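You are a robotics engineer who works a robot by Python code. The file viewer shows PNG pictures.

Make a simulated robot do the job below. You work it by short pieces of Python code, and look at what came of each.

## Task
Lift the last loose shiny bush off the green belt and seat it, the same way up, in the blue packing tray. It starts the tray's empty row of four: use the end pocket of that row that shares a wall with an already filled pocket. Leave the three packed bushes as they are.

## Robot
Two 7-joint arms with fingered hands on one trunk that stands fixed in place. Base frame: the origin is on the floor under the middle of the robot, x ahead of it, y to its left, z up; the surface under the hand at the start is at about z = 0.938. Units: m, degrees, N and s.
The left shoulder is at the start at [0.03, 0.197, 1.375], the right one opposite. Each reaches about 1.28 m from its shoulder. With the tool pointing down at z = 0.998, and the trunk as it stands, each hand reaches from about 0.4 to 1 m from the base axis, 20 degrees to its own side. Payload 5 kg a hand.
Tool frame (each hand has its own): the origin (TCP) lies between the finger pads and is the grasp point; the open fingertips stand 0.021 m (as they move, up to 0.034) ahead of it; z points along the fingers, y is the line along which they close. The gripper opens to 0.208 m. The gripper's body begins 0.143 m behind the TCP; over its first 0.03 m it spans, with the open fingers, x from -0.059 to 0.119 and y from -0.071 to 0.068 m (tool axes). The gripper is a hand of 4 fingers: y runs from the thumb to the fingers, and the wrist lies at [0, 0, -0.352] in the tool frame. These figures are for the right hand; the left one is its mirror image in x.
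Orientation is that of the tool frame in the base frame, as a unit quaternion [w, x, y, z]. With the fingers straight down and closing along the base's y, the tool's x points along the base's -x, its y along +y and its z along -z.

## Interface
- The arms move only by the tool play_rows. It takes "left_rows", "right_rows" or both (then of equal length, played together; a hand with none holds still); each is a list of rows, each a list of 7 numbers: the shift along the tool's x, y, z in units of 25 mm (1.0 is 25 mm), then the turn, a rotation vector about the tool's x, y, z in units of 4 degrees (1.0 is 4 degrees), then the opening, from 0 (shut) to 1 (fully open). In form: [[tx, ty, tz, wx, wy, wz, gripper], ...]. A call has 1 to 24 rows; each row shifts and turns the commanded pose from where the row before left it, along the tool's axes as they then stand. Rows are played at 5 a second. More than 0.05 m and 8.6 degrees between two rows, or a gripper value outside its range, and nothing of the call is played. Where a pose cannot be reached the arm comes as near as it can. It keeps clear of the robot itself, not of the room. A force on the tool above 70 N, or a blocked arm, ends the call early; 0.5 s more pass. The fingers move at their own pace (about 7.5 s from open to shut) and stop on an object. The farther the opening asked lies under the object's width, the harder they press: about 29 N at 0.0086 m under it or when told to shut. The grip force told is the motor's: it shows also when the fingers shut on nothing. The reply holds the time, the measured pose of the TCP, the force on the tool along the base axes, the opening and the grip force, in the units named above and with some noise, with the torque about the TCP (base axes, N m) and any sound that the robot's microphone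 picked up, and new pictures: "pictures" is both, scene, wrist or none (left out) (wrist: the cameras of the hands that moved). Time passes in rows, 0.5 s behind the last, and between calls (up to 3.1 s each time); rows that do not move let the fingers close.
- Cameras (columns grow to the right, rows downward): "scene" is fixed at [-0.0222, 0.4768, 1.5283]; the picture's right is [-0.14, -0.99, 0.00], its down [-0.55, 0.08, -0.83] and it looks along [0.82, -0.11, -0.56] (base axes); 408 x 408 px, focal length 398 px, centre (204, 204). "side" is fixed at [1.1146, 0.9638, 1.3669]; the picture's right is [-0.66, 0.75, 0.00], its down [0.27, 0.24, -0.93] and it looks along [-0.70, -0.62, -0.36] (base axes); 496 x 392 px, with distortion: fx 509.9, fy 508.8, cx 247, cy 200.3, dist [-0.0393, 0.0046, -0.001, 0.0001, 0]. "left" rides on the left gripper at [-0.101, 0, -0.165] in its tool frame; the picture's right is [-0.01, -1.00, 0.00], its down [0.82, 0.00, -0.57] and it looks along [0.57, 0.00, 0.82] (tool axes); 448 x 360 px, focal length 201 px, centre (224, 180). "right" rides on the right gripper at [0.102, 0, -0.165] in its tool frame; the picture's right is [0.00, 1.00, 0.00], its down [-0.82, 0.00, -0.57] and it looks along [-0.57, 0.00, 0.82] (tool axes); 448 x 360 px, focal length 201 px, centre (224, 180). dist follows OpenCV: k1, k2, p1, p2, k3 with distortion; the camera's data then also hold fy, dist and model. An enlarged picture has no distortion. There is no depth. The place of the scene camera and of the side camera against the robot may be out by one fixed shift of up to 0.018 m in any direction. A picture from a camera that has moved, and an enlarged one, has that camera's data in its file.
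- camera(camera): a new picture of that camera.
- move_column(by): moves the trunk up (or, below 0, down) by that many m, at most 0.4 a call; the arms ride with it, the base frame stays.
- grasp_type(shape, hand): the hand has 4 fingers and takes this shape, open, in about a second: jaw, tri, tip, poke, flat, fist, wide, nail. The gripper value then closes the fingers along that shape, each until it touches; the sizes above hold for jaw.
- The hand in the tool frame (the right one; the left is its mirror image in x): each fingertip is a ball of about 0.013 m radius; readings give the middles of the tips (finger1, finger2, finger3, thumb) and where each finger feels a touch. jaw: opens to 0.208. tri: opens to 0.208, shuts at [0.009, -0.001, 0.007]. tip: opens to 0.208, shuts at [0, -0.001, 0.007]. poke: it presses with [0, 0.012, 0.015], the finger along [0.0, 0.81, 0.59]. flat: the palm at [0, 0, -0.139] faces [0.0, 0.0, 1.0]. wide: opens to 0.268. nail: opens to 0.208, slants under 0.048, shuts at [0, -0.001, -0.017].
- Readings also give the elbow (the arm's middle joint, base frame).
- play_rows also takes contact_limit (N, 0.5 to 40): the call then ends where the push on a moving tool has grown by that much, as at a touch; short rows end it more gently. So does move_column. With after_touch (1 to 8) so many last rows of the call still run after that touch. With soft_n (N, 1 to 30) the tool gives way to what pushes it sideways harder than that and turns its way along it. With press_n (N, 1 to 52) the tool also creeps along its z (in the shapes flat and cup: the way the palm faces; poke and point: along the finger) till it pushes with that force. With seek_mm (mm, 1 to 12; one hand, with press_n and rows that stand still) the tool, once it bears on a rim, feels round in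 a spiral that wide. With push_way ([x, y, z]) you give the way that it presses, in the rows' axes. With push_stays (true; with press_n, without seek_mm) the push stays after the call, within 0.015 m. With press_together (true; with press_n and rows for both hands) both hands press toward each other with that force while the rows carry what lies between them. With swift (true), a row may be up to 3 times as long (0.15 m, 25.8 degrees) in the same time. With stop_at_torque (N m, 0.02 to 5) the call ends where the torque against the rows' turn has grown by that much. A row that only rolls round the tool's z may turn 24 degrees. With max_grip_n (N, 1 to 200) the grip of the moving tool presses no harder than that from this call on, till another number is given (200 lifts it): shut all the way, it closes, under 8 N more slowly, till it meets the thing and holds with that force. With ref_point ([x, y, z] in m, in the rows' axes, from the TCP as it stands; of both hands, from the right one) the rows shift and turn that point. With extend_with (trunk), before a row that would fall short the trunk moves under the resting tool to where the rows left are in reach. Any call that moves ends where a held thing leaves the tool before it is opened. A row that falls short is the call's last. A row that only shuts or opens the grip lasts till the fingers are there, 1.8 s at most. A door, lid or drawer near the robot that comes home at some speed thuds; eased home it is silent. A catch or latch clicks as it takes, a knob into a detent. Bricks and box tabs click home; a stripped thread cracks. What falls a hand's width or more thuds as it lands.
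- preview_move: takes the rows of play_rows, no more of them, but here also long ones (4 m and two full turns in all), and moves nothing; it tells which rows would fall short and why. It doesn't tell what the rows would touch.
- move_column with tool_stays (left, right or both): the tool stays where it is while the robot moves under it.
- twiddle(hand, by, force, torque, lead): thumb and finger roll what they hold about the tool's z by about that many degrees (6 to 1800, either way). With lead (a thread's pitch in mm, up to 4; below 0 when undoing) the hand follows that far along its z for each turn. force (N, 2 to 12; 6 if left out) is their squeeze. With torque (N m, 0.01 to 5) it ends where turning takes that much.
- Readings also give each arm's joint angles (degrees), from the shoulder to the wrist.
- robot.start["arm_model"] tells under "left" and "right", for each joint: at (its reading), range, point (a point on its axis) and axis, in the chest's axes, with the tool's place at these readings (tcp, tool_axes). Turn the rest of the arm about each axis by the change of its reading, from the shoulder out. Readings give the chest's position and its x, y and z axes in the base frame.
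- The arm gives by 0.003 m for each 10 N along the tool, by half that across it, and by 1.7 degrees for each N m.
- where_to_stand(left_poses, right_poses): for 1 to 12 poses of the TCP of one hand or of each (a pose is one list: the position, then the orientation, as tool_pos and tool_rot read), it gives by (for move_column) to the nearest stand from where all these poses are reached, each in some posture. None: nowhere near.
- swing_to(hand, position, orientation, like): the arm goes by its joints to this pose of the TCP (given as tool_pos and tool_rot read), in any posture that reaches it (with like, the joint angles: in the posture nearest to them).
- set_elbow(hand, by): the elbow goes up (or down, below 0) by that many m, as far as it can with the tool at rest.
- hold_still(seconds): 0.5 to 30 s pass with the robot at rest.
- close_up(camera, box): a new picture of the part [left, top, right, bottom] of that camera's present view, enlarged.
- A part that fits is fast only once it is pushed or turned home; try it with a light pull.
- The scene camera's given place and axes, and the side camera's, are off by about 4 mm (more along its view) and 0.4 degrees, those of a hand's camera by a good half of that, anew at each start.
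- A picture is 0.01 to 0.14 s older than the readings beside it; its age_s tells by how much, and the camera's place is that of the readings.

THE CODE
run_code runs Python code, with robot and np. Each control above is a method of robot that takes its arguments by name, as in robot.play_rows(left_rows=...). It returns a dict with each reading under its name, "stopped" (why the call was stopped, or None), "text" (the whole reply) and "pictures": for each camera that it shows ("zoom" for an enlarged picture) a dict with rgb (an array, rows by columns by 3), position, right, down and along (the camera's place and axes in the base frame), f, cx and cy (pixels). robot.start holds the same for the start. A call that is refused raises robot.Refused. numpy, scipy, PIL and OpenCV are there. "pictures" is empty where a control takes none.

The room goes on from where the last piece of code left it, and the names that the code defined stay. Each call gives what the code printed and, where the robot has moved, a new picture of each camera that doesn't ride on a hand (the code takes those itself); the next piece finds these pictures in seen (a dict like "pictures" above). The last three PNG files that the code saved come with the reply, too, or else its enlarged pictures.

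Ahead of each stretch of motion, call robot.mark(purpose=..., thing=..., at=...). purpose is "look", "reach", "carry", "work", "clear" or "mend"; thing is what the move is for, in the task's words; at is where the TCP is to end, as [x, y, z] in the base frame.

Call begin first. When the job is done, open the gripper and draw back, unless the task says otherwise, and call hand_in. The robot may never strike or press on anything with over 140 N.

Request:
begin()

```text
The code runs in /workdir/runs/start0.
time: 0.0
left_tool_pos: [0.5256, 0.6573, 1.1953]
left_tool_rot: [0.0, 0.0, 1.0, -0.001]
left_contact_force: [0.5, 0.5, -0.3]
left_moment: [-0.01, 0.0, 0.03]
left_grip_width: 0.2079
left_finger_force: 0.2
left_shape: jaw
left_fingertips: [[-0.037, 0.1166, 0.0076], [0.0007, 0.1171, 0.008], [0.0369, 0.1169, 0.0076], [0.0002, -0.1201, 0.0058]]
left_joint angles: [23.3, 18.2, -17.4, 93.5, -12.0, 56.6, 56.3]
left_elbow: [0.1985, 0.4269, 1.7604]
right_tool_pos: [0.7202, 0.0136, 1.1738]
right_tool_rot: [0.0, 0.0, 1.0, -0.001]
right_contact_force: [-0.2, 0.4, 0.1]
right_moment: [-0.03, 0.0, -0.04]
right_grip_width: 0.2078
right_finger_force: 0.0
right_shape: jaw
right_fingertips: [[0.0371, 0.1161, 0.009], [0.0, 0.1161, 0.0093], [-0.0367, 0.1155, 0.0093], [-0.0001, -0.1185, 0.0058]]
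right_joint angles: [-20.7, 43.2, -1.3, 85.9, -20.9, 59.6, -58.3]
right_elbow: [0.3651, -0.1903, 1.7173]
trunk travel left (down, up): [-0.227, 0.263]
chest position: [0.0052, 0.0034, 1.3733]
chest axes: [[1.0, 0.0002, -0.0037], [-0.0002, 1.0, -0.0022], [0.0037, 0.0022, 1.0]]
at 0 s; pictures: scene, side
```

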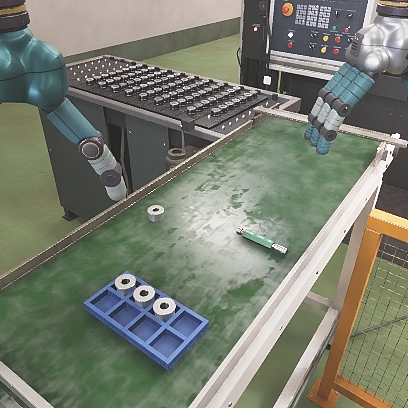

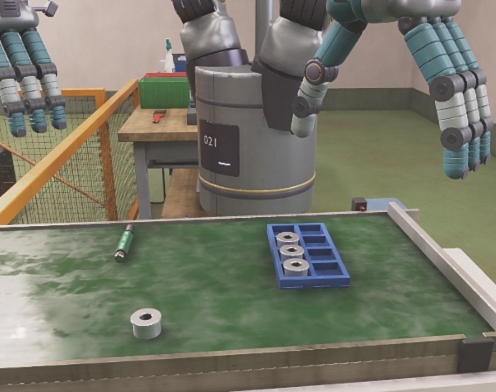

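```python
from PIL import Image
import json
print(robot.start.keys())
for k,v in robot.start['pictures'].items():
    print(k,{a:b for a,b in v.items() if a!='rgb'})
z1=robot.close_up(camera='scene',box=[70,250,220,400])
z2=robot.close_up(camera='side',box=[250,200,370,310])
z3=robot.close_up(camera='scene',box=[125,185,185,245])
for z in (z1,z2,z3):
    p=z['pictures']['zoom']; print(p['rgb'].shape,{a:b for a,b in p.items() if a!='rgb'})
print(robot.start['arm_model'])
```

```text
dict_keys(['stopped', 'text', 'time', 'left_tool_pos', 'left_tool_rot', 'left_contact_force', 'left_moment', 'left_grip_width', 'left_finger_force', 'left_shape', 'left_fingertips', 'left_joint angles', 'left_elbow', 'right_tool_pos', 'right_tool_rot', 'right_contact_force', 'right_moment', 'right_grip_width', 'right_finger_force', 'right_shape', 'right_fingertips', 'right_joint angles', 'right_elbow', 'trunk travel left (down, up)', 'chest position', 'chest axes', 'pictures', 'arm_model'])
scene {'position': array([-0.0222,  0.4768,  1.5283]), 'right': array([-0.1376, -0.9905,  0.    ]), 'down': array([-0.5499,  0.0764, -0.8317]), 'along': array([ 0.8238, -0.1145, -0.5552]), 'f': 397.7, 'cx': 204.0, 'cy': 204.0, 'age_s': 0.028}
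right {'position': array([0.6204, 0.014 , 1.3379]), 'right': array([ 0.0051,  1.    , -0.0011]), 'down': array([ 0.8212, -0.0036,  0.5705]), 'along': array([ 0.5705, -0.0038, -0.8212]), 'f': 201.2, 'cx': 224.0, 'cy': 180.0, 'age_s': 0.026}
left {'position': array([0.6274, 0.6596, 1.3608]), 'right': array([ 5.1e-03, -1.0e+00,  7.0e-04]), 'down': array([-0.8201, -0.0037,  0.5722]), 'along': array([-0.5722, -0.0035, -0.8201]), 'f': 201.2, 'cx': 224.0, 'cy': 180.0, 'age_s': 0.049}
side {'position': array([1.1146, 0.9638, 1.3669]), 'right': array([-0.6636,  0.7481,  0.    ]), 'down': array([ 0.2701,  0.2396, -0.9325]), 'along': array([-0.6976, -0.6189, -0.3611]), 'f': 509.9, 'cx': 247.0, 'cy': 200.3, 'fy': 508.8, 'dist': array([-0.0393,  0.0046, -0.001 ,  0.0001,  0.    ]), 'model': 'radial', 'age_s': 0.045}
(408, 408, 3) {'position': array([-0.0222,  0.4768,  1.5283]), 'right': array([-0.1376, -0.9905,  0.    ]), 'down': array([-0.5499,  0.0764, -0.8317]), 'along': array([ 0.8238, -0.1145, -0.5552]), 'f': 1081.8, 'cx': 364.5, 'cy': -125.1, 'age_s': 0.028}
(388, 496, 3) {'position': array([1.1146, 0.9638, 1.3669]), 'right': array([-0.6636,  0.7481,  0.    ]), 'down': array([ 0.2701,  0.2396, -0.9325]), 'along': array([-0.6976, -0.6189, -0.3611]), 'f': 1785.5, 'cx': 26.3, 'cy': 1.1, 'age_s': 0.045}
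(408, 408, 3) {'position': array([-0.0222,  0.4768,  1.5283]), 'right': array([-0.1376, -0.9905,  0.    ]), 'down': array([-0.5499,  0.0764, -0.8317]), 'along': array([ 0.8238, -0.1145, -0.5552]), 'f': 2704.5, 'cx': 537.2, 'cy': 129.2, 'age_s': 0.028}
{'left': {'at': [23.27, 18.23, -17.37, 93.45, -12.0, 56.64, 56.3], 'range': [[-129.0, 129.0], [-84.0, 118.0], [-147.0, 147.0], [2.0, 147.0], [-164.0, 164.0], [-115.0, 115.0], [-172.0, 172.0]], 'point': [[0.0255, 0.1332, -0.1651], [0.0248, 0.1939, 0.0022], [0.0656, 0.257, 0.1245], [0.1917, 0.4256, 0.3885], [0.3044, 0.5115, 0.347], [0.5141, 0.6513, 0.1837], [0.5146, 0.6515, 0.1137]], 'axis': [[-0.0035, 0.3409, 0.9401], [-0.3939, 0.8636, -0.3146], [-0.2842, -0.4399, -0.8519], [-0.6369, 0.7508, -0.1753], [-0.6983, -0.4654, 0.5439], [-0.5551, 0.8318, -0.0009], [-0.0065, -0.0032, 1.0]], 'slides': [False, False, False, False, False, False, False], 'tcp': [0.5164, 0.6524, -0.1685], 'tool_axes': [[-1.0, -0.0002, -0.0065], [-0.0002, 1.0, 0.0033], [0.0065, 0.0032, -1.0]]}, 'right': {'at': [-20.72, 43.15, -1.31, 85.87, -20.92, 59.55, -58.29], 'range': [[-129.0, 129.0], [-84.0, 118.0], [-147.0, 147.0], [2.0, 147.0], [-164.0, 164.0], [-115.0, 115.0], [-172.0, 172.0]], 'point': [[0.0255, -0.1385, -0.1657], [0.0248, -0.1999, 0.0014], [0.1162, -0.2034, 0.112], [0.3593, -0.1919, 0.346], [0.4886, -0.13, 0.3102], [0.7098, 0.0066, 0.1598], [0.7102, 0.0068, 0.0898]], 'axis': [[0.0035, 0.345, -0.9386], [-0.355, 0.8779, 0.3213], [0.6368, -0.0245, 0.7706], [-0.3393, 0.8886, 0.3086], [0.7365, 0.4551, -0.5006], [-0.5259, 0.8506, -0.0005], [0.0064, 0.0034, -1.0]], 'slides': [False, False, False, False, False, False, False], 'tcp': [0.712, 0.0078, -0.1923], 'tool_axes': [[-1.0, -0.0003, -0.0064], [-0.0004, 1.0, 0.0034], [0.0064, 0.0034, -1.0]]}}
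at 0 s; pictures: 002_zoom.png, 003_zoom.png, 004_zoom.png
```

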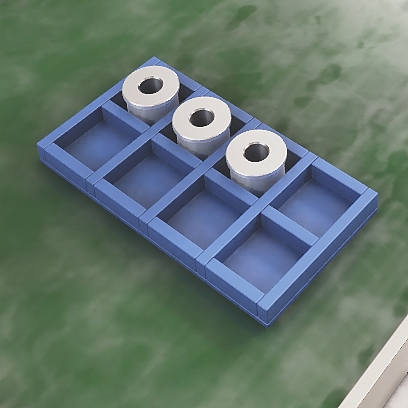

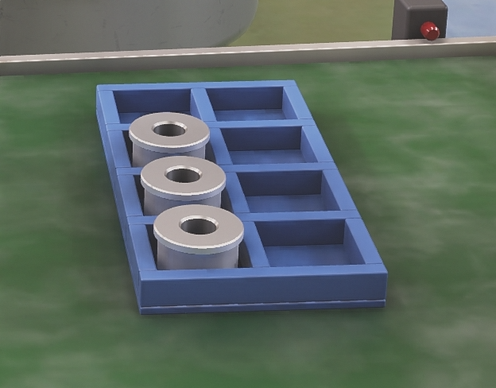

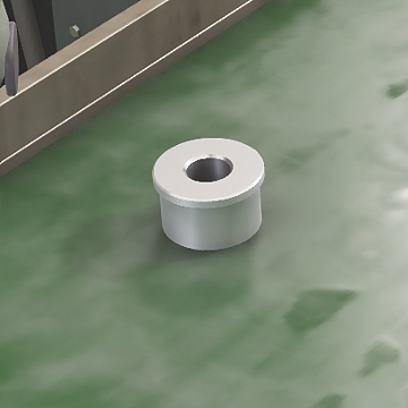

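```python
import cv2
def ray(p,u,v):
    d=p['along']+p['right']*(u-p['cx'])/p['f']+p['down']*(v-p['cy'])/p.get('fy',p['f'])
    return np.array(p['position']),d/np.linalg.norm(d)
def onz(p,u,v,z):
    o,d=ray(p,u,v); return o+d*(z-o[2])/d[2]
def proj(p,X):
    d=np.array(X)-p['position']; zz=d@p['along']
    return np.array([p['cx']+p['f']*(d@p['right'])/zz,p['cy']+p.get('fy',p['f'])*(d@p['down'])/zz]).T
def tri(rs):
    A=np.zeros((3,3));b=np.zeros(3)
    for o,d in rs:
        M=np.eye(3)-np.outer(d,d);A+=M;b+=M@o
    X=np.linalg.solve(A,b)
    return X,[np.linalg.norm(np.cross(X-o,d)) for o,d in rs]
def save(p,name,s=2):
    im=Image.fromarray(p['rgb']); im=im.resize((im.width*s,im.height*s),Image.BICUBIC); im.save(name)
sT=robot.close_up(camera='scene',box=[78,255,214,391])['pictures']['zoom']
dT=z2['pictures']['zoom']
sB=z3['pictures']['zoom']
dB=robot.close_up(camera='side',box=[110,295,186,355])['pictures']['zoom']
save(sT,'sT.png');save(dT,'dT.png');save(dB,'dB.png')
for p in (sT,dB): print(p['rgb'].shape,{a:b for a,b in p.items() if a!='rgb'})
```

```text
(408, 408, 3) {'position': array([-0.0222,  0.4768,  1.5283]), 'right': array([-0.1376, -0.9905,  0.    ]), 'down': array([-0.5499,  0.0764, -0.8317]), 'along': array([ 0.8238, -0.1145, -0.5552]), 'f': 1193.1, 'cx': 378.0, 'cy': -153.0, 'age_s': 0.028}
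(388, 496, 3) {'position': array([1.1146, 0.9638, 1.3669]), 'right': array([-0.6636,  0.7481,  0.    ]), 'down': array([ 0.2701,  0.2396, -0.9325]), 'along': array([-0.6976, -0.6189, -0.3611]), 'f': 3238.4, 'cx': 880.2, 'cy': -604.3, 'age_s': 0.045}
at 0 s; pictures: sT.png, dT.png, dB.png
```

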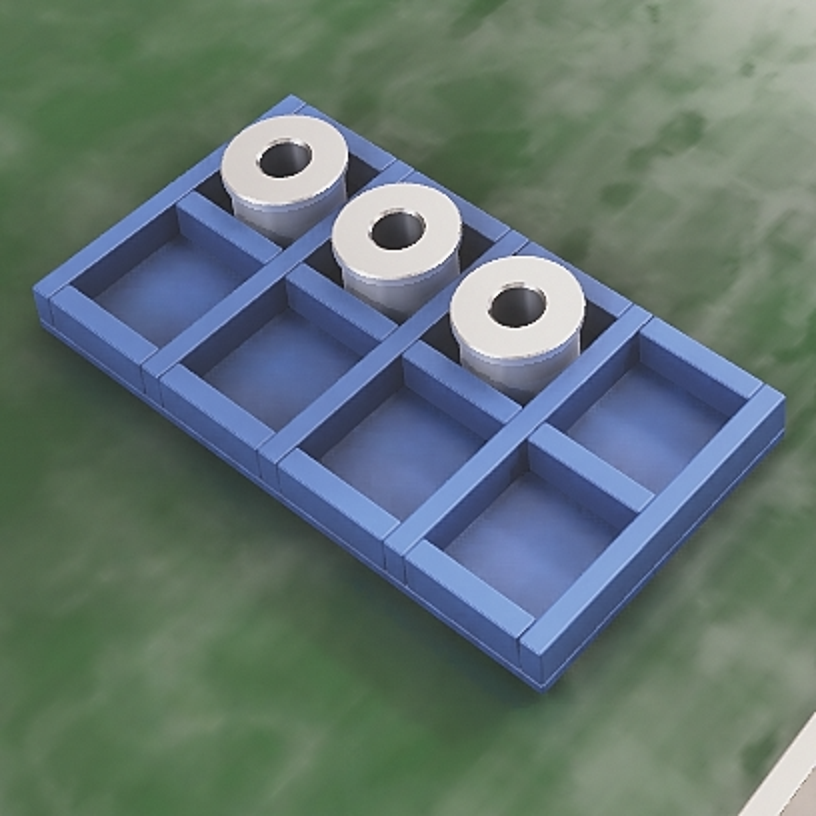

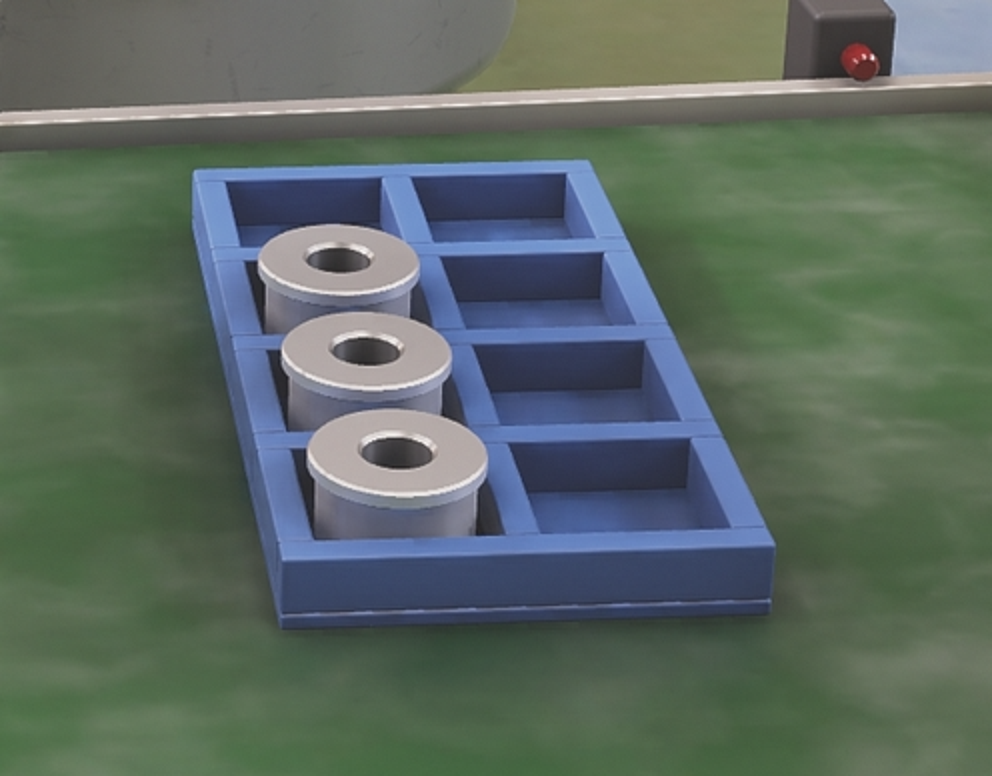

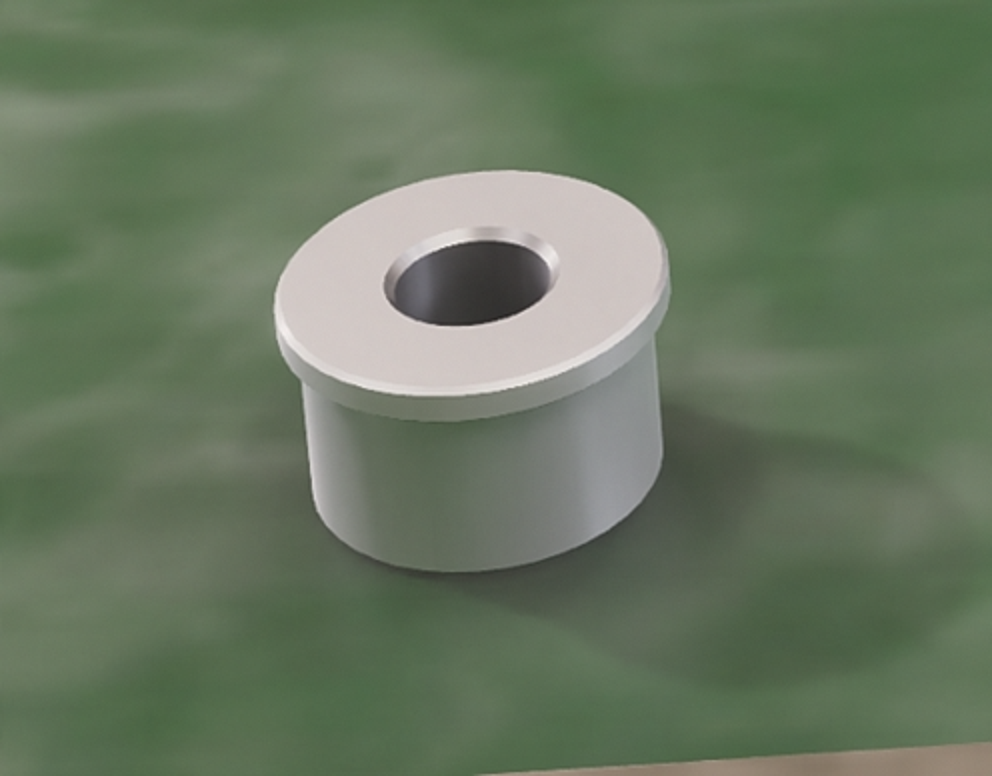

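```python
L0=robot.camera(camera='left')['pictures']['left']
R0=robot.camera(camera='right')['pictures']['right']
save(L0,'L0.png');save(R0,'R0.png')
```

```text
at 0 s; pictures: L0.png, R0.png
```

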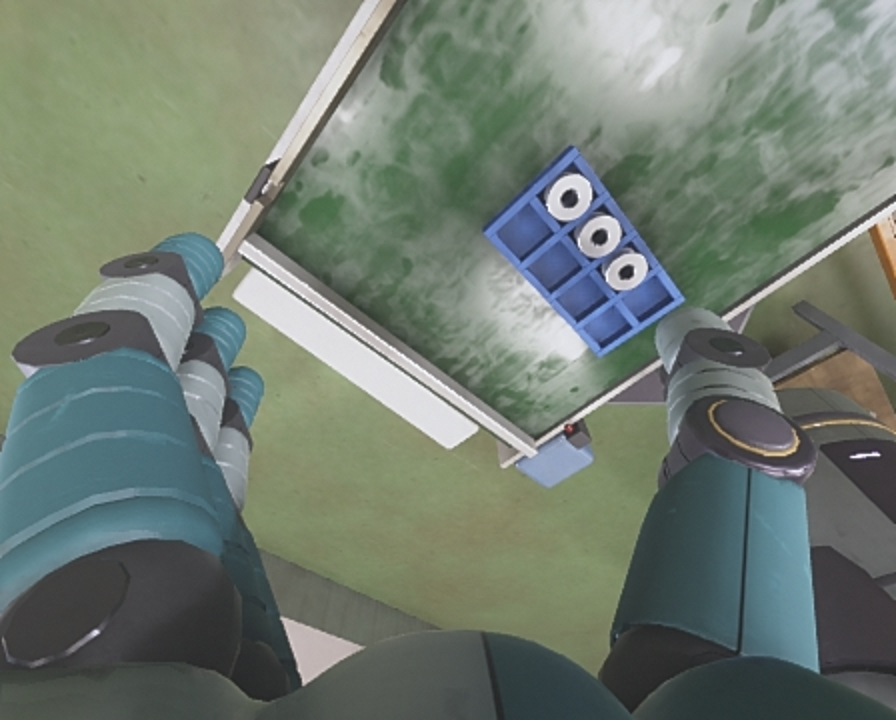

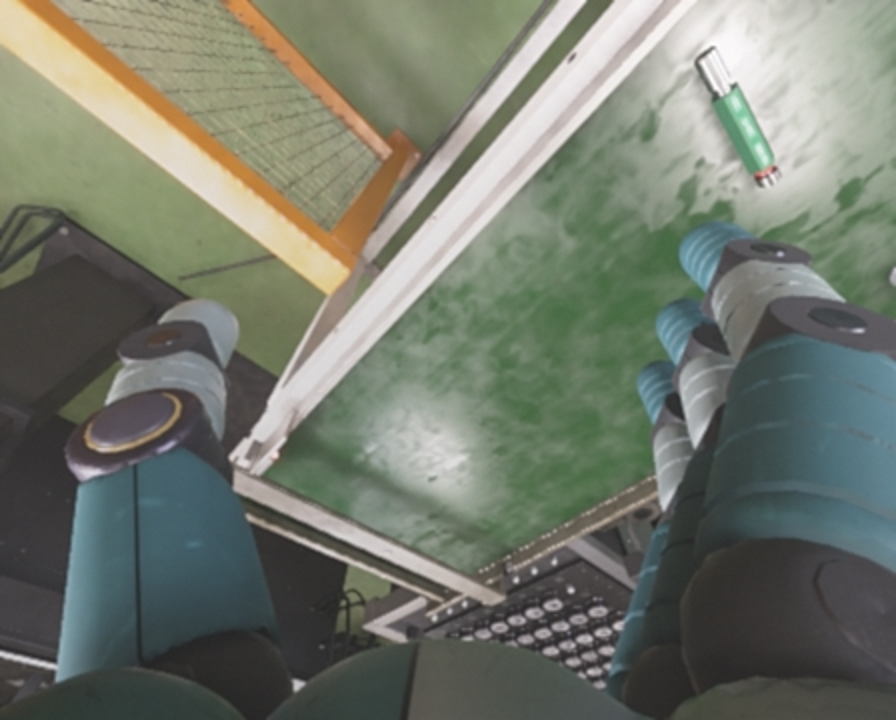

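```python
lT=robot.close_up(camera='left',box=[222,66,362,182])['pictures']['zoom']
save(lT,'lT.png'); save(sB,'sB.png')
print(lT['rgb'].shape,{a:b for a,b in lT.items() if a!='rgb'})
pts={'A':((291,95),(281,545)),'B':((32,289),(775,531+14)),'C':((542,655),(589,160)),'D':((786,395),(193,171)),
'b1':((285,159),(397,451)),'b2':((397,230),(367,350)),'b3':((517.5,305),(339,258))}
pts['A']=((291,95),(281,560))
for k,(a,b) in pts.items():
    print(k,tri([ray(sT,a[0]/2,a[1]/2),ray(dT,b[0]/2,b[1]/2)]))
print(tri([ray(sB,208.5,168.5),ray(dB,472/2,278/2)]))
```

```text
(360, 448, 3) {'position': array([0.6274, 0.6596, 1.3608]), 'right': array([ 5.1e-03, -1.0e+00,  7.0e-04]), 'down': array([-0.8201, -0.0037,  0.5722]), 'along': array([-0.5722, -0.0035, -0.8201]), 'f': 624.3, 'cx': 13.0, 'cy': 353.8, 'age_s': 0.049}
A (array([0.5776515 , 0.55088186, 0.97705932]), [np.float64(0.0020062949486514005), np.float64(0.0020062949486514157)])
B (array([0.50258788, 0.62719839, 0.97743856]), [np.float64(0.0026060651046325403), np.float64(0.0026060651046326006)])
C (array([0.3560286 , 0.48204546, 0.97847153]), [np.float64(0.0024129606012135946), np.float64(0.0024129606012135035)])
D (array([0.43131825, 0.40625903, 0.9778171 ]), [np.float64(0.001643245212688433), np.float64(0.001643245212688432)])
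b1 (array([0.53704339, 0.55103992, 0.98735863]), [np.float64(0.002342797124926573), np.float64(0.0023427971249265584)])
b2 (array([0.50164622, 0.51630745, 0.98748032]), [np.float64(0.002229709192931247), np.float64(0.002229709192931227)])
b3 (array([0.46638209, 0.48137789, 0.9879663 ]), [np.float64(0.002058514504355419), np.float64(0.0020585145043551974)])
(array([0.77748742, 0.48467521, 0.98208678]), [np.float64(0.0015800554207834887), np.float64(0.0015800554207833113)])
at 0 s; pictures: lT.png, sB.png
```

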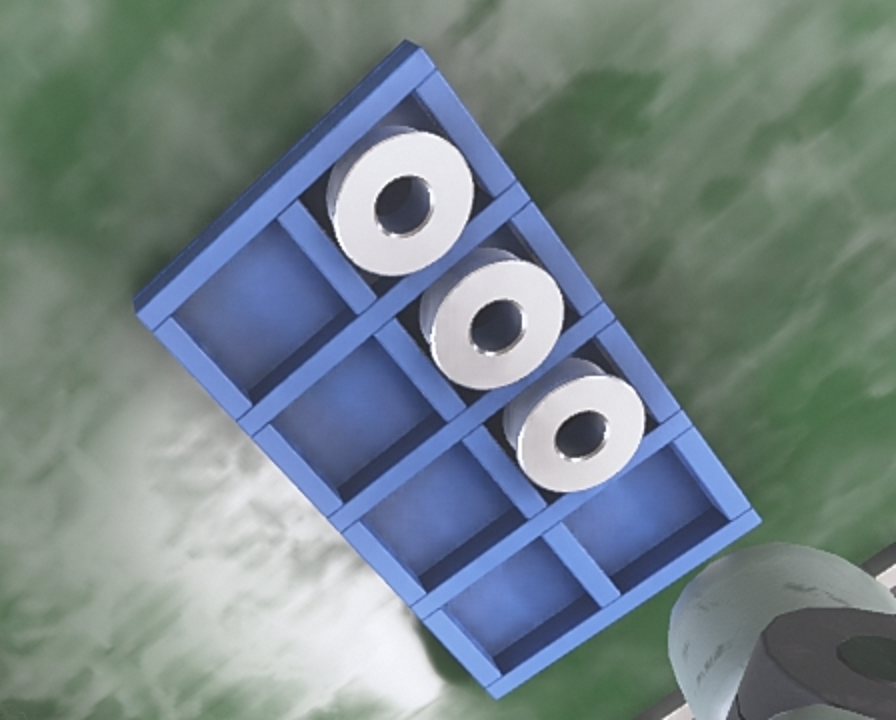

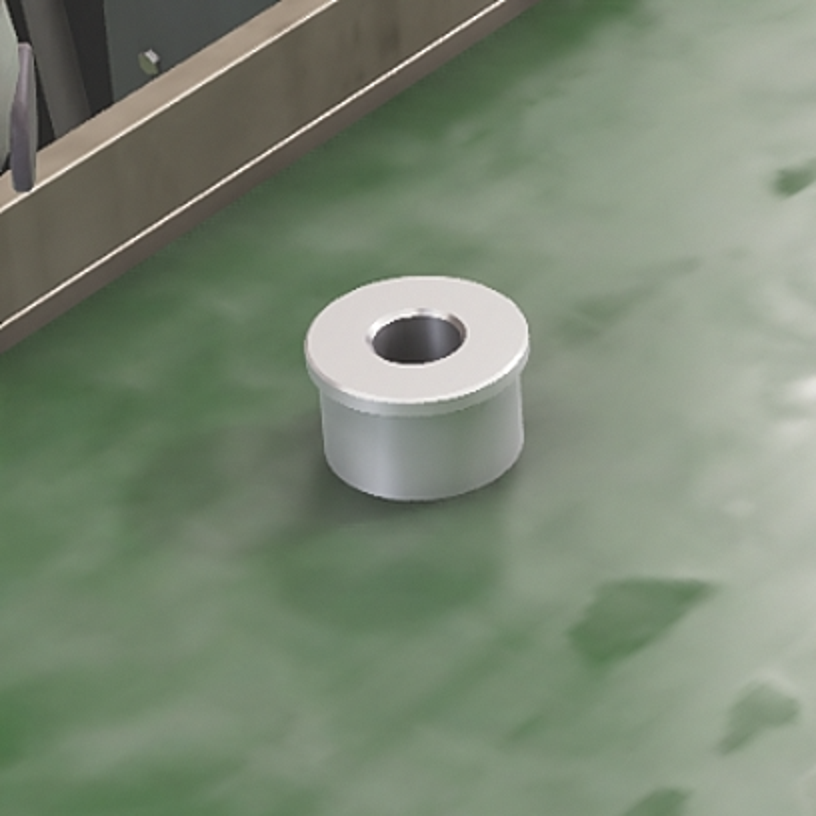

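```python
from scipy.spatial.transform import Rotation as Rot
def Rq(q): return Rot.from_quat([q[1],q[2],q[3],q[0]]).as_matrix()
def tipsW(r,h): return np.array(r[h+'_tool_pos'])+np.array(r[h+'_fingertips'])@Rq(r[h+'_tool_rot']).T
S=robot.start
def over(p,name,P,rad=0.013,s=2):
    im=cv2.resize(p['rgb'],None,fx=s,fy=s,interpolation=cv2.INTER_CUBIC).copy()
    for X in P:
        uv=proj(p,X)*s; rr=rad*p['f']*s/((X-p['position'])@p['along'])
        cv2.circle(im,(int(uv[0]),int(uv[1])),int(rr),(255,0,0),1); cv2.circle(im,(int(uv[0]),int(uv[1])),2,(255,0,0),-1)
        print(name,uv.round(1),round(rr,1))
    Image.fromarray(im).save(name)
dF=robot.close_up(camera='side',box=[270,50,490,200])['pictures']['zoom']
sF=robot.close_up(camera='scene',box=[70,135,150,215])['pictures']['zoom']
sG=robot.close_up(camera='scene',box=[285,90,365,170])['pictures']['zoom']
over(dF,'dF.png',tipsW(S,'left'));over(sF,'sF.png',tipsW(S,'left'));over(sG,'sG.png',tipsW(S,'right'))
lp={'A':(424,50),'B':(137,316),'C':(497,699),'D':(761,520),'b1':(405,205),'b2':(497.5,326),'b3':(581,434)}
for k,(a,b) in pts.items():
    c=lp[k]
    print(k,tri([ray(sT,a[0]/2,a[1]/2),ray(dT,b[0]/2,b[1]/2)])[0].round(4),onz(lT,c[0]/2,c[1]/2,0.96 if len(k)==1 else 0.97).round(4))
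```

```text
dF.png [794.6 617.9] 52.0
dF.png [852.2 585.6] 49.7
dF.png [900.9 553.9] 47.7
dF.png [118.1 431.6] 39.9
sF.png [-1019.7   605.6] 82.8
sF.png [-1109.9   741.9] 87.0
sF.png [-1202.5   881.6] 91.5
sF.png [499.5 608. ] 83.4
sG.png [390.6 611.3] 64.1
sG.png [322.5 535.4] 61.8
sG.png [262.7 464. ] 59.7
sG.png [1363.4  454.8] 60.1
A [0.5777 0.5509 0.9771] [0.5778 0.5451 0.96  ]
B [0.5026 0.6272 0.9774] [0.5013 0.623  0.96  ]
C [0.356  0.482  0.9785] [0.3527 0.4744 0.96  ]
D [0.4313 0.4063 0.9778] [0.43   0.3978 0.96  ]
b1 [0.537  0.551  0.9874] [0.5379 0.5459 0.97  ]
b2 [0.5016 0.5163 0.9875] [0.5018 0.5103 0.97  ]
b3 [0.4664 0.4814 0.988 ] [0.4661 0.4747 0.97  ]
at 0 s; pictures: dF.png, sF.png, sG.png
```

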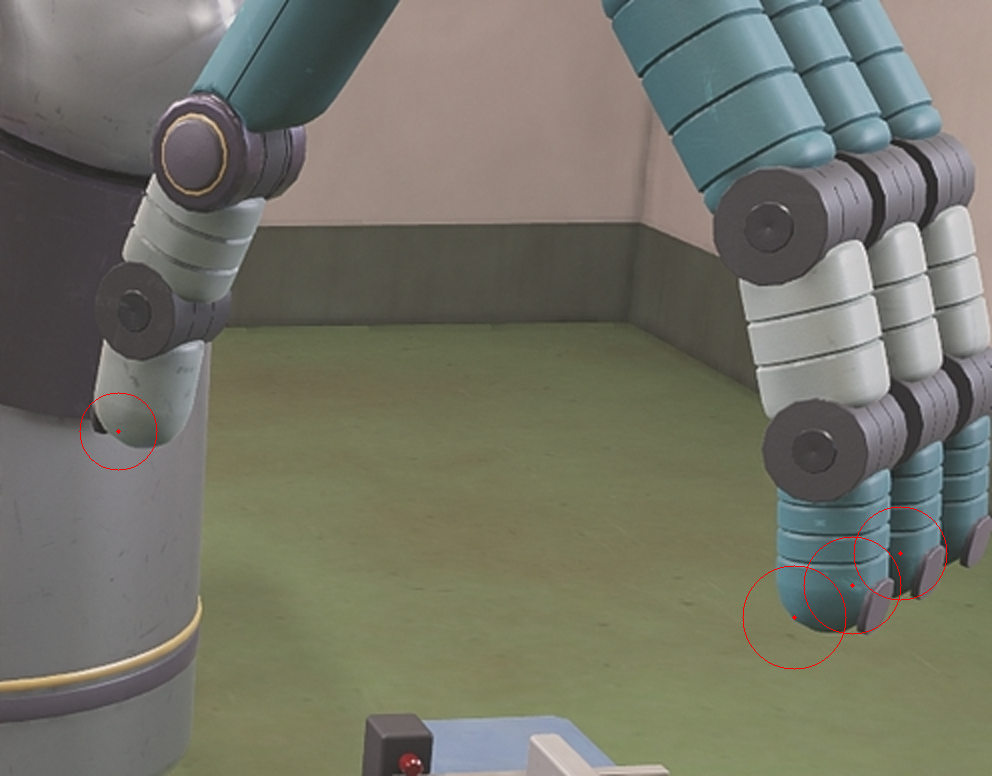

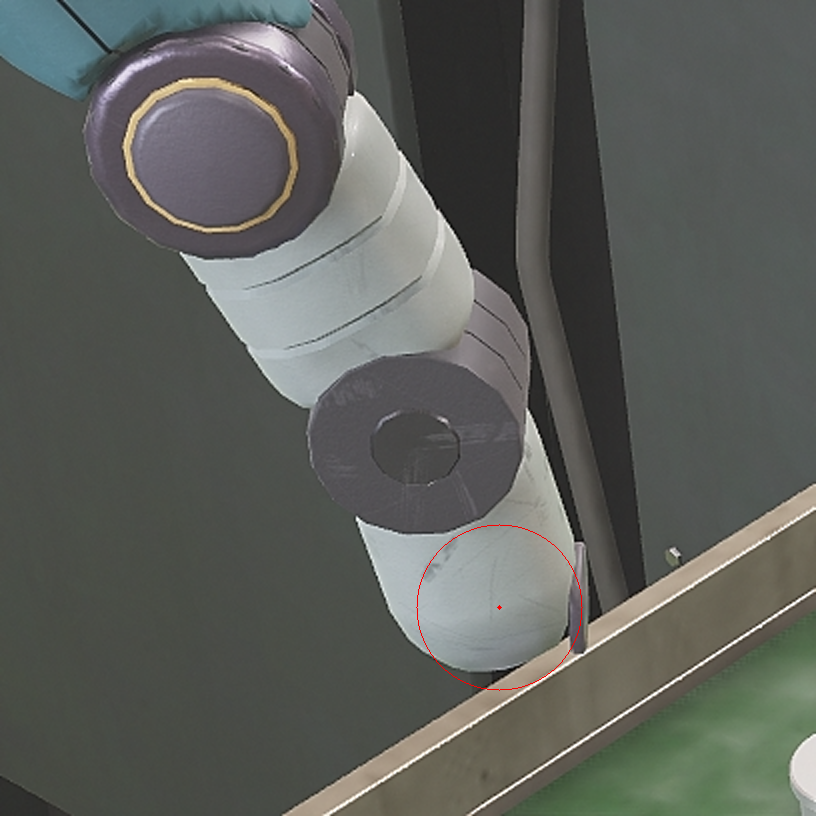

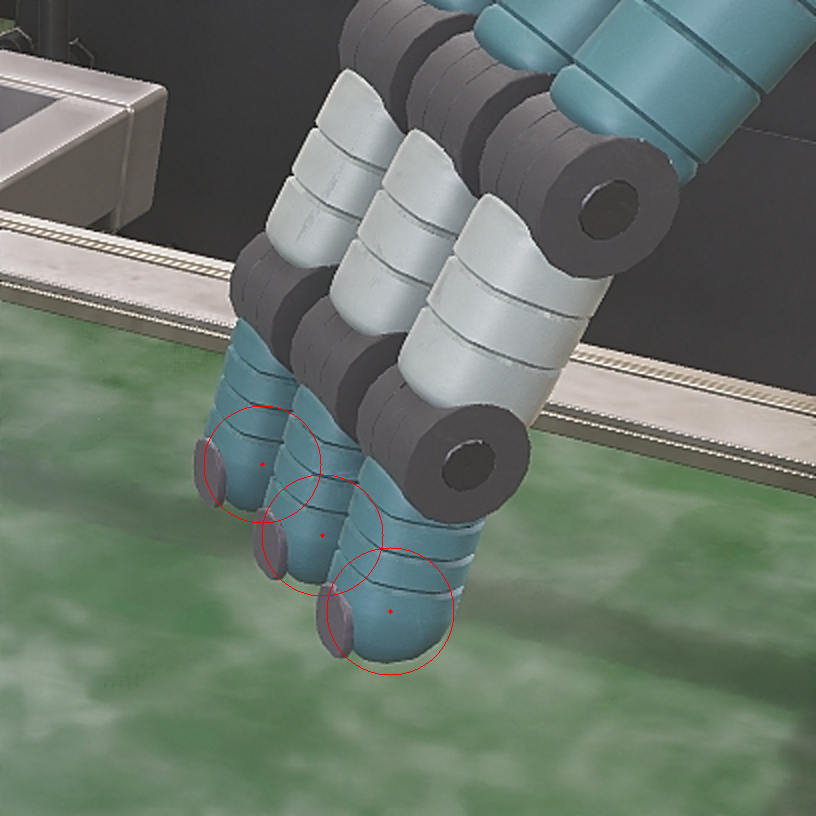

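```python
dG=robot.close_up(camera='side',box=[0,75,95,150])['pictures']['zoom']
over(dG,'dG.png',tipsW(S,'right'))
over(L0,'L0o.png',tipsW(S,'left'))
rB=robot.close_up(camera='right',box=[328,10,448,160])['pictures']['zoom']
save(rB,'rB.png')
```

```text
dG.png [574.6 545.7] 75.7
dG.png [368.4 585.2] 78.0
dG.png [149.9 624.4] 80.3
dG.png [-224.7  377.7] 66.8
L0o.png [189.8 255.5] 29.3
L0o.png [216.6 328.4] 26.1
L0o.png [238.  385.7] 23.7
L0o.png [694.1 332.2] 26.3
at 0 s; pictures: dG.png, L0o.png, rB.png
```

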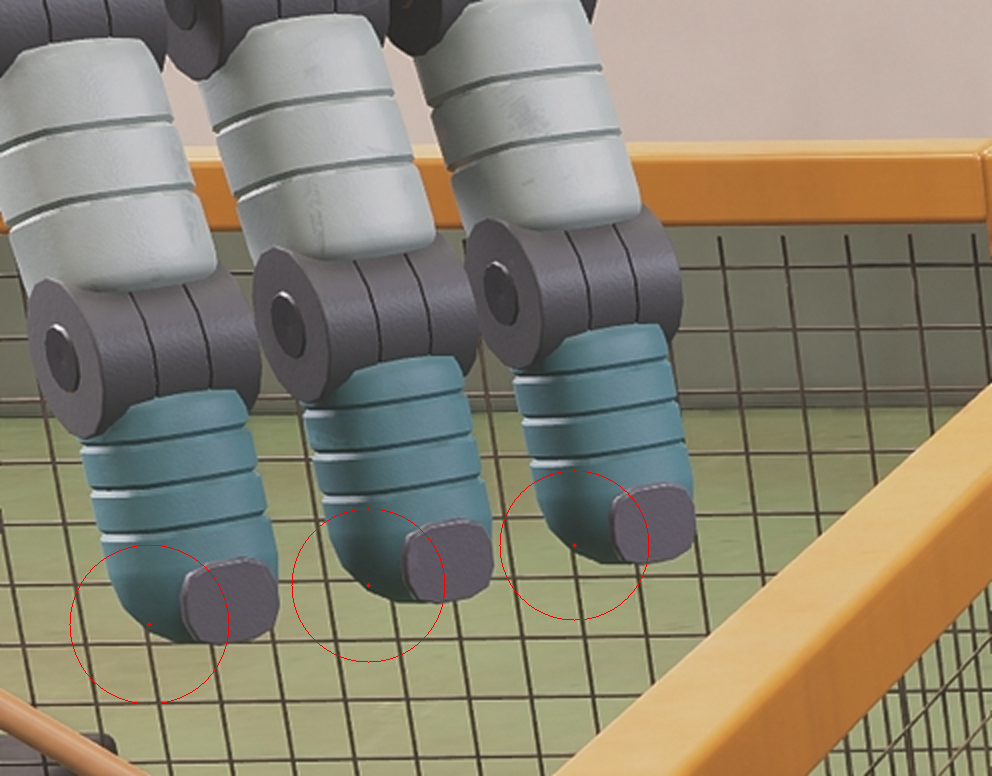

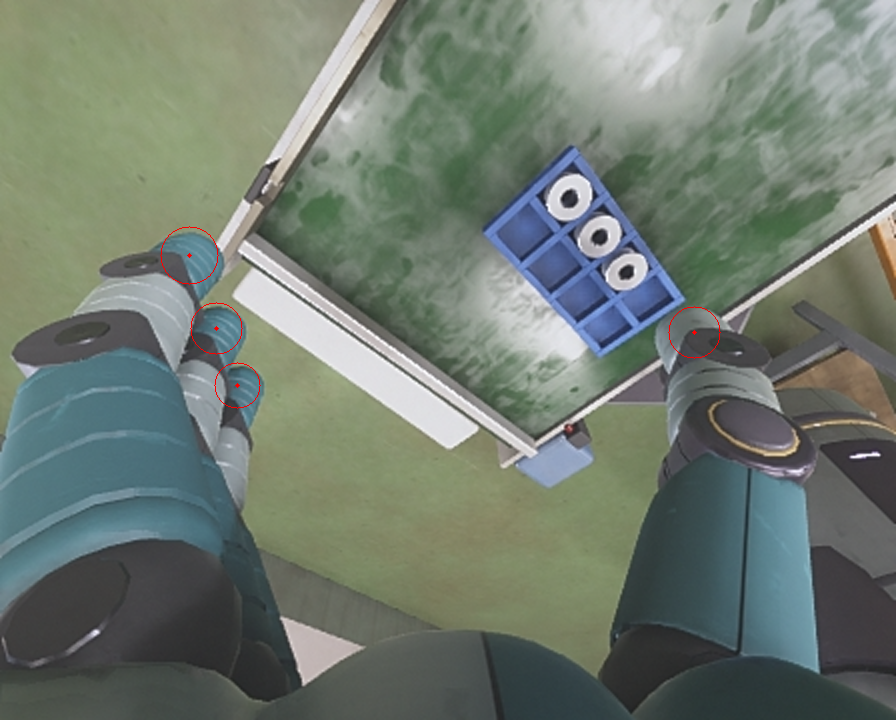

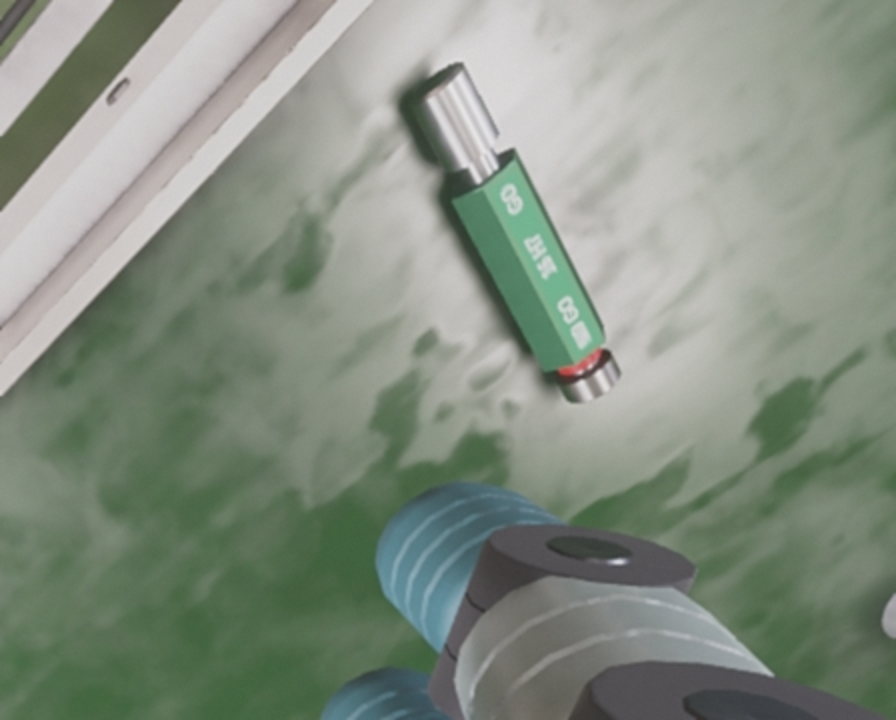

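```python
from scipy.optimize import least_squares
def corr(p,t,r):
    q=dict(p); M=Rot.from_rotvec(r).as_matrix()
    q['position']=p['position']+t
    for k in('right','down','along'): q[k]=M@p[k]
    return q
TL=tipsW(S,'left');TR=tipsW(S,'right')
fo=[('d',dF,TL[0],(832,579)),('d',dF,TL[1],(890,547)),('d',dF,TL[2],(939,517)),('d',dF,TL[3],(143,404)),
('s',sF,TL[3],(478,584)),('s',sG,TR[0],(390,597)),('s',sG,TR[1],(321,521)),('s',sG,TR[2],(261,451)),
('d',dG,TR[0],(613,488)),('d',dG,TR[1],(410,525)),('d',dG,TR[2],(192,563))]
names=['A','B','C','D','b1','b2','b3','bush']
ob=[]
for k in names[:-1]:
    ob+=[('s',sT,k,pts[k][0]),('d',dT,k,pts[k][1]),('l',lT,k,lp[k])]
ob+=[('s',sB,'bush',(416.5,337)),('d',dB,'bush',(472,277))]
# bottom corners
bo=[('d',dT,'A',(281,629)),('d',dT,'B',(771,613)),('s',sT,'C',(543,693)),('l',lT,'A',(406,40))]
def unpack(x):
    sh=x[:3]; C={'s':(sh+x[3:6],x[6:9]),'d':(sh+x[9:12],x[12:15]),'l':(x[15:18],x[18:21])}
    P={k:np.array([*x[21+2*i:23+2*i], x[37] if i<4 else x[38] if i<7 else x[39]]) for i,k in enumerate(names)}
    return C,P,x[40]
def rr(p,X,uv):
    return (proj(p,X)-np.array(uv)/2)/p['f']*((X-p['position'])@p['along'])
def res(x,usez=True):
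    C,P,z0=unpack(x); r=[x[:3]/0.01,x[3:6]/0.003,x[6:9]/0.005,x[9:12]/0.003,x[12:15]/0.005,x[15:18]/0.0015,x[18:21]/0.003]
    for c,p,X,uv in fo: r.append(rr(corr(p,*C[c]),X,uv)/0.0015)
    for c,p,k,uv in ob: r.append(rr(corr(p,*C[c]),P[k],uv)/0.0005)
    for c,p,k,uv in bo: r.append(rr(corr(p,*C[c]),np.array([*P[k][:2],z0]),uv)/0.0005)
    if usez: r.append([(z0-0.938)/0.004])
    return np.concatenate(r)
x0=np.zeros(41);x0[21:37]=[.577,.55,.5,.627,.356,.48,.43,.406,.537,.55,.5,.516,.466,.48,.777,.484];x0[37:]=[.96,.97,.965,.94]
for u in (False,True):
    sol=least_squares(res,x0,args=(u,)); C,P,z0=unpack(sol.x)
    print(sol.cost,z0,{k:(v[0].round(4),np.degrees(v[1]).round(2)) for k,v in C.items()});print({k:v.round(4) for k,v in P.items()})
print(np.linalg.norm(P['A']-P['B']),np.linalg.norm(P['B']-P['C']),np.linalg.norm(P['b1']-P['b3'])/2)
q=corr(dB,*C['d']); dist=(P['bush']-q['position'])@q['along']; print('flange dia approx',(670-274)/2/q['f']*dist)
def circ(c,r,n=90):
    a=np.linspace(0,2*np.pi,n); return np.array(c)+np.c_[r*np.cos(a),r*np.sin(a),0*a]
def draw(p,name,curves,s=2):
    im=cv2.resize(p['rgb'],None,fx=s,fy=s,interpolation=cv2.INTER_CUBIC).copy()
    for c in curves: cv2.polylines(im,[(proj(p,c)*s*16).astype(np.int32)],False,(255,0,0),1,cv2.LINE_AA,4)
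    Image.fromarray(im).save(name)
b=P['bush']
draw(q,'dBo.png',[circ(b,0.019),circ(b,0.008),circ([b[0],b[1],z0],0.0175)])
```

```text
8.415612151752121 0.950267732150709 {'s': (array([-0.0004, -0.0025, -0.0053]), array([-0.23,  0.02,  0.21])), 'd': (array([ 0.0009, -0.0047, -0.0088]), array([-0.03, -0.2 ,  0.25])), 'l': (array([ 0.0019, -0.0001,  0.0008]), array([-0.07, -0.15,  0.08]))}
{'A': array([0.5822, 0.5469, 0.9674]), 'B': array([0.5065, 0.623 , 0.9674]), 'C': array([0.3609, 0.4769, 0.9674]), 'D': array([0.4367, 0.4012, 0.9674]), 'b1': array([0.5424, 0.5472, 0.9774]), 'b2': array([0.507 , 0.5122, 0.9774]), 'b3': array([0.4719, 0.477 , 0.9774]), 'bush': array([0.7829, 0.482 , 0.9736])}
12.905361582138843 0.9497112165662329 {'s': (array([-0.0007, -0.0023, -0.0053]), array([-0.27,  0.03,  0.21])), 'd': (array([ 0.001 , -0.0045, -0.0087]), array([-0.02, -0.22,  0.25])), 'l': (array([ 0.0018, -0.0001,  0.0006]), array([-0.06, -0.16,  0.09]))}
{'A': array([0.5822, 0.5468, 0.9669]), 'B': array([0.5064, 0.623 , 0.9669]), 'C': array([0.3608, 0.4768, 0.9669]), 'D': array([0.4366, 0.4011, 0.9669]), 'b1': array([0.5423, 0.5471, 0.977 ]), 'b2': array([0.5069, 0.5121, 0.977 ]), 'b3': array([0.4718, 0.4769, 0.977 ]), 'bush': array([0.7829, 0.4818, 0.9733])}
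0.10741585855198653 0.2063590460491085 0.049747576751372105
flange dia approx 0.04082514358427434
at 0 s; pictures: dBo.png
```

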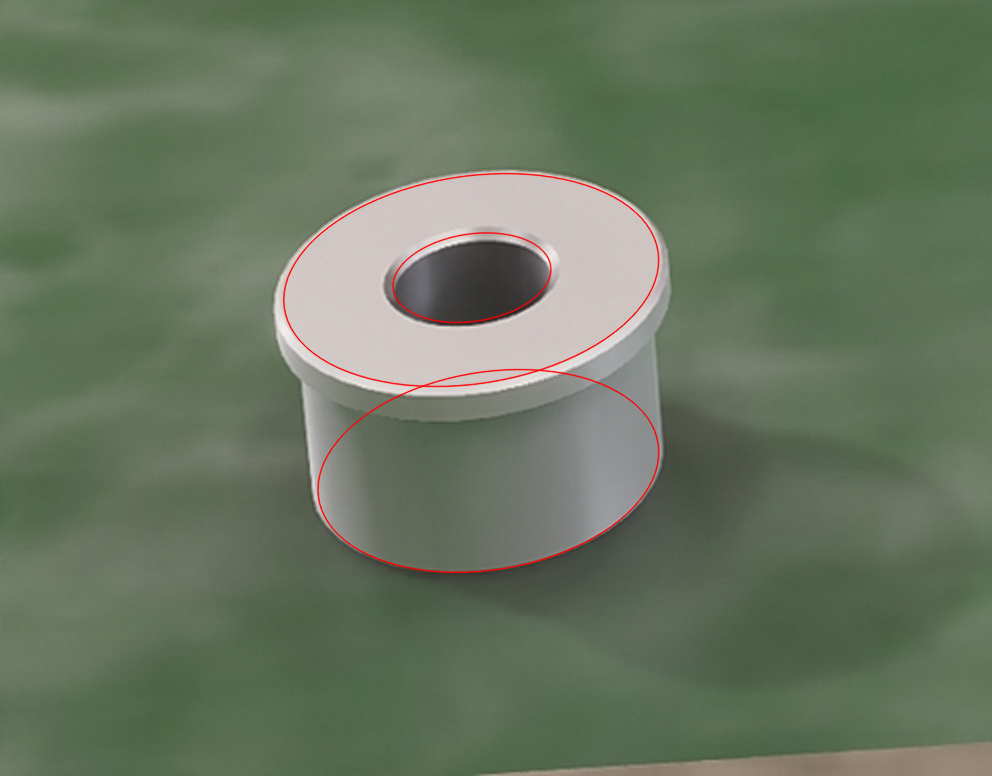

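```python
q=corr(sB,*C['s'])
e1=onz(q,0,352/2,z0);e2=onz(q,535/2,0,z0);dv=(e2-e1)/np.linalg.norm(e2-e1);n=np.array([-dv[1],dv[0],0]);print(e1,e2,n,'rail dist',(e1-P['bush'])@n)
for uv in((0,232),(385,0),(0,328)):
    o,d=ray(q,uv[0]/2,uv[1]/2);t=((e1-o)@n)/(d@n);print(o+t*d)
def Ryaw(a): return Rot.from_euler('z',a,degrees=True).as_matrix()@np.diag([-1.,1,-1])
def mkrows(p0,R0,poses):
    rows=[]
    for p,R,g in poses:
        t=R0.T@(np.array(p)-p0)/0.025; w=Rot.from_matrix(R0.T@R).as_rotvec(degrees=True)/4
        rows.append([*map(float,t),*map(float,w),float(g)]); p0=np.array(p);R0=R
    return rows
def ss(t): return t*t*(3-2*t)
p0=np.array(S['left_tool_pos']);R0_=Rq(S['left_tool_rot'])
p1=np.array([P['bush'][0],P['bush'][1],1.05])
poses=[]
for i in range(1,25):
    s=ss(i/24); p=p0+(p1-p0)*s; p[2]=p0[2]+(p1[2]-p0[2])*s**1.6
    poses.append((p,Ryaw(-45*s),0.32))
rows=mkrows(p0,R0_,poses)
print(robot.preview_move(left_rows=rows)['text'])
print(robot.preview_move(left_rows=mkrows(p0,R0_,[(p1,Ryaw(-45),.3),([*p1[:2],.98],Ryaw(-45),.3),([*p1[:2],1.04],Ryaw(-45),.3),([.507,.582,1.04],Ryaw(-45),.3),([.507,.582,.985],Ryaw(-45),.3)]))['text'])
```

```text
[0.82238182 0.55890592 0.94971122] [0.93694293 0.45379519 0.94971122] [0.67606144 0.73684526 0.        ] rail dist 0.08347240094985964
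[0.82510067 0.55641136 0.9744409 ]
[0.90406235 0.48396338 0.97158259]
[0.82293048 0.55840252 0.95470165]
every row is in reach
left fingertips at the last pose, as now bent (base frame): [[0.891, 0.538, 1.045], [0.864, 0.564, 1.045], [0.838, 0.59, 1.045], [0.697, 0.396, 1.047]]
every row is in reach
left fingertips at the last pose, as now bent (base frame): [[0.614, 0.638, 0.98], [0.588, 0.664, 0.98], [0.562, 0.69, 0.98], [0.421, 0.497, 0.982]]
at 0 s; pictures: scene, side
```

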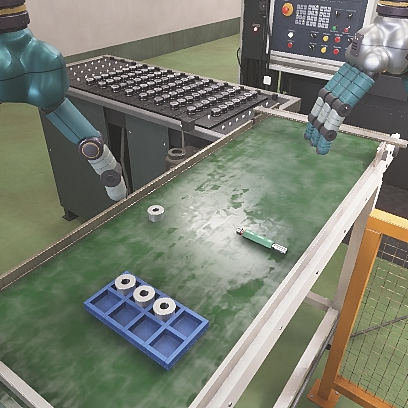

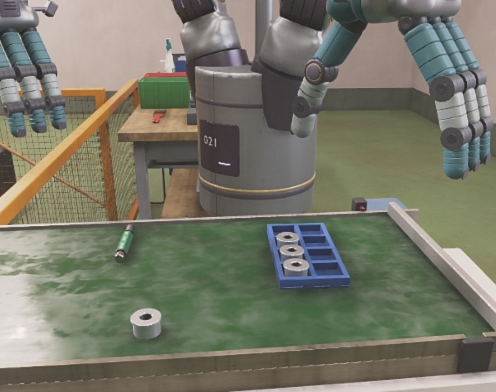

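```python
robot.mark(purpose='reach',thing='loose shiny bush',at=[float(P['bush'][0]),float(P['bush'][1]),0.98])
r=robot.grasp_type(shape='tip',hand='left'); print(r['left_fingertips'])
r=robot.play_rows(left_rows=rows,pictures='both'); print(r['text'])
cmd_p,cmd_R=p1.copy(),Ryaw(-45)
r1=r
L1=r['pictures']['left']
over(L1,'L1.png',tipsW(r,'left'))
print(proj(L1,P['bush']))
```

```text
[[-0.0369, 0.1618, -0.0179], [0.0007, 0.1171, 0.008], [0.0373, 0.1621, -0.0178], [0.0002, -0.1201, 0.0058]]
time: 6.2
left_tool_pos: [0.7818, 0.4824, 1.0501]
left_tool_rot: [-0.001, 0.38, 0.925, 0.0]
left_contact_force: [-0.5, 0.5, 0.2]
left_moment: [-0.01, -0.06, 0.01]
left_grip_width: 0.068
left_finger_force: 0.1
left_shape: tip
left_fingertips: [[-0.0363, 0.1642, -0.02], [-0.0001, 0.0465, 0.0083], [0.0366, 0.1639, -0.0198], [0.0002, -0.0497, 0.0042]]
left_joint angles: [15.2, 47.0, -6.4, 70.9, -17.3, 56.5, 34.8]
left_elbow: [0.3942, 0.3953, 1.6162]
right_tool_pos: [0.7202, 0.0135, 1.1737]
right_tool_rot: [0.0, 0.0, 1.0, -0.001]
right_contact_force: [0.0, 0.1, 0.7]
right_moment: [0.0, 0.01, 0.01]
right_grip_width: 0.2078
right_finger_force: 0.0
right_shape: jaw
right_fingertips: [[0.0371, 0.1161, 0.009], [0.0, 0.1161, 0.0093], [-0.0367, 0.1155, 0.0093], [-0.0001, -0.1185, 0.0058]]
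right_joint angles: [-20.8, 43.1, -1.3, 86.0, -21.0, 59.6, -58.1]
right_elbow: [0.3642, -0.1871, 1.7178]
left joints allow a turn about the tool's z of: [230.0, -170.0]
trunk travel left (down, up): [-0.227, 0.263]
chest position: [0.0067, 0.0018, 1.3722]
chest axes: [[1.0, -0.0001, -0.0047], [0.0001, 1.0, -0.0017], [0.0047, 0.0017, 1.0]]
L1.png [ 29.1 283.4] 33.8
L1.png [359.6 328.7] 26.3
L1.png [118.2 421.7] 26.6
L1.png [555.9 334.3] 26.7
[225.97777311 136.12686767]
at 6 s; pictures: scene, side, L1.png
```

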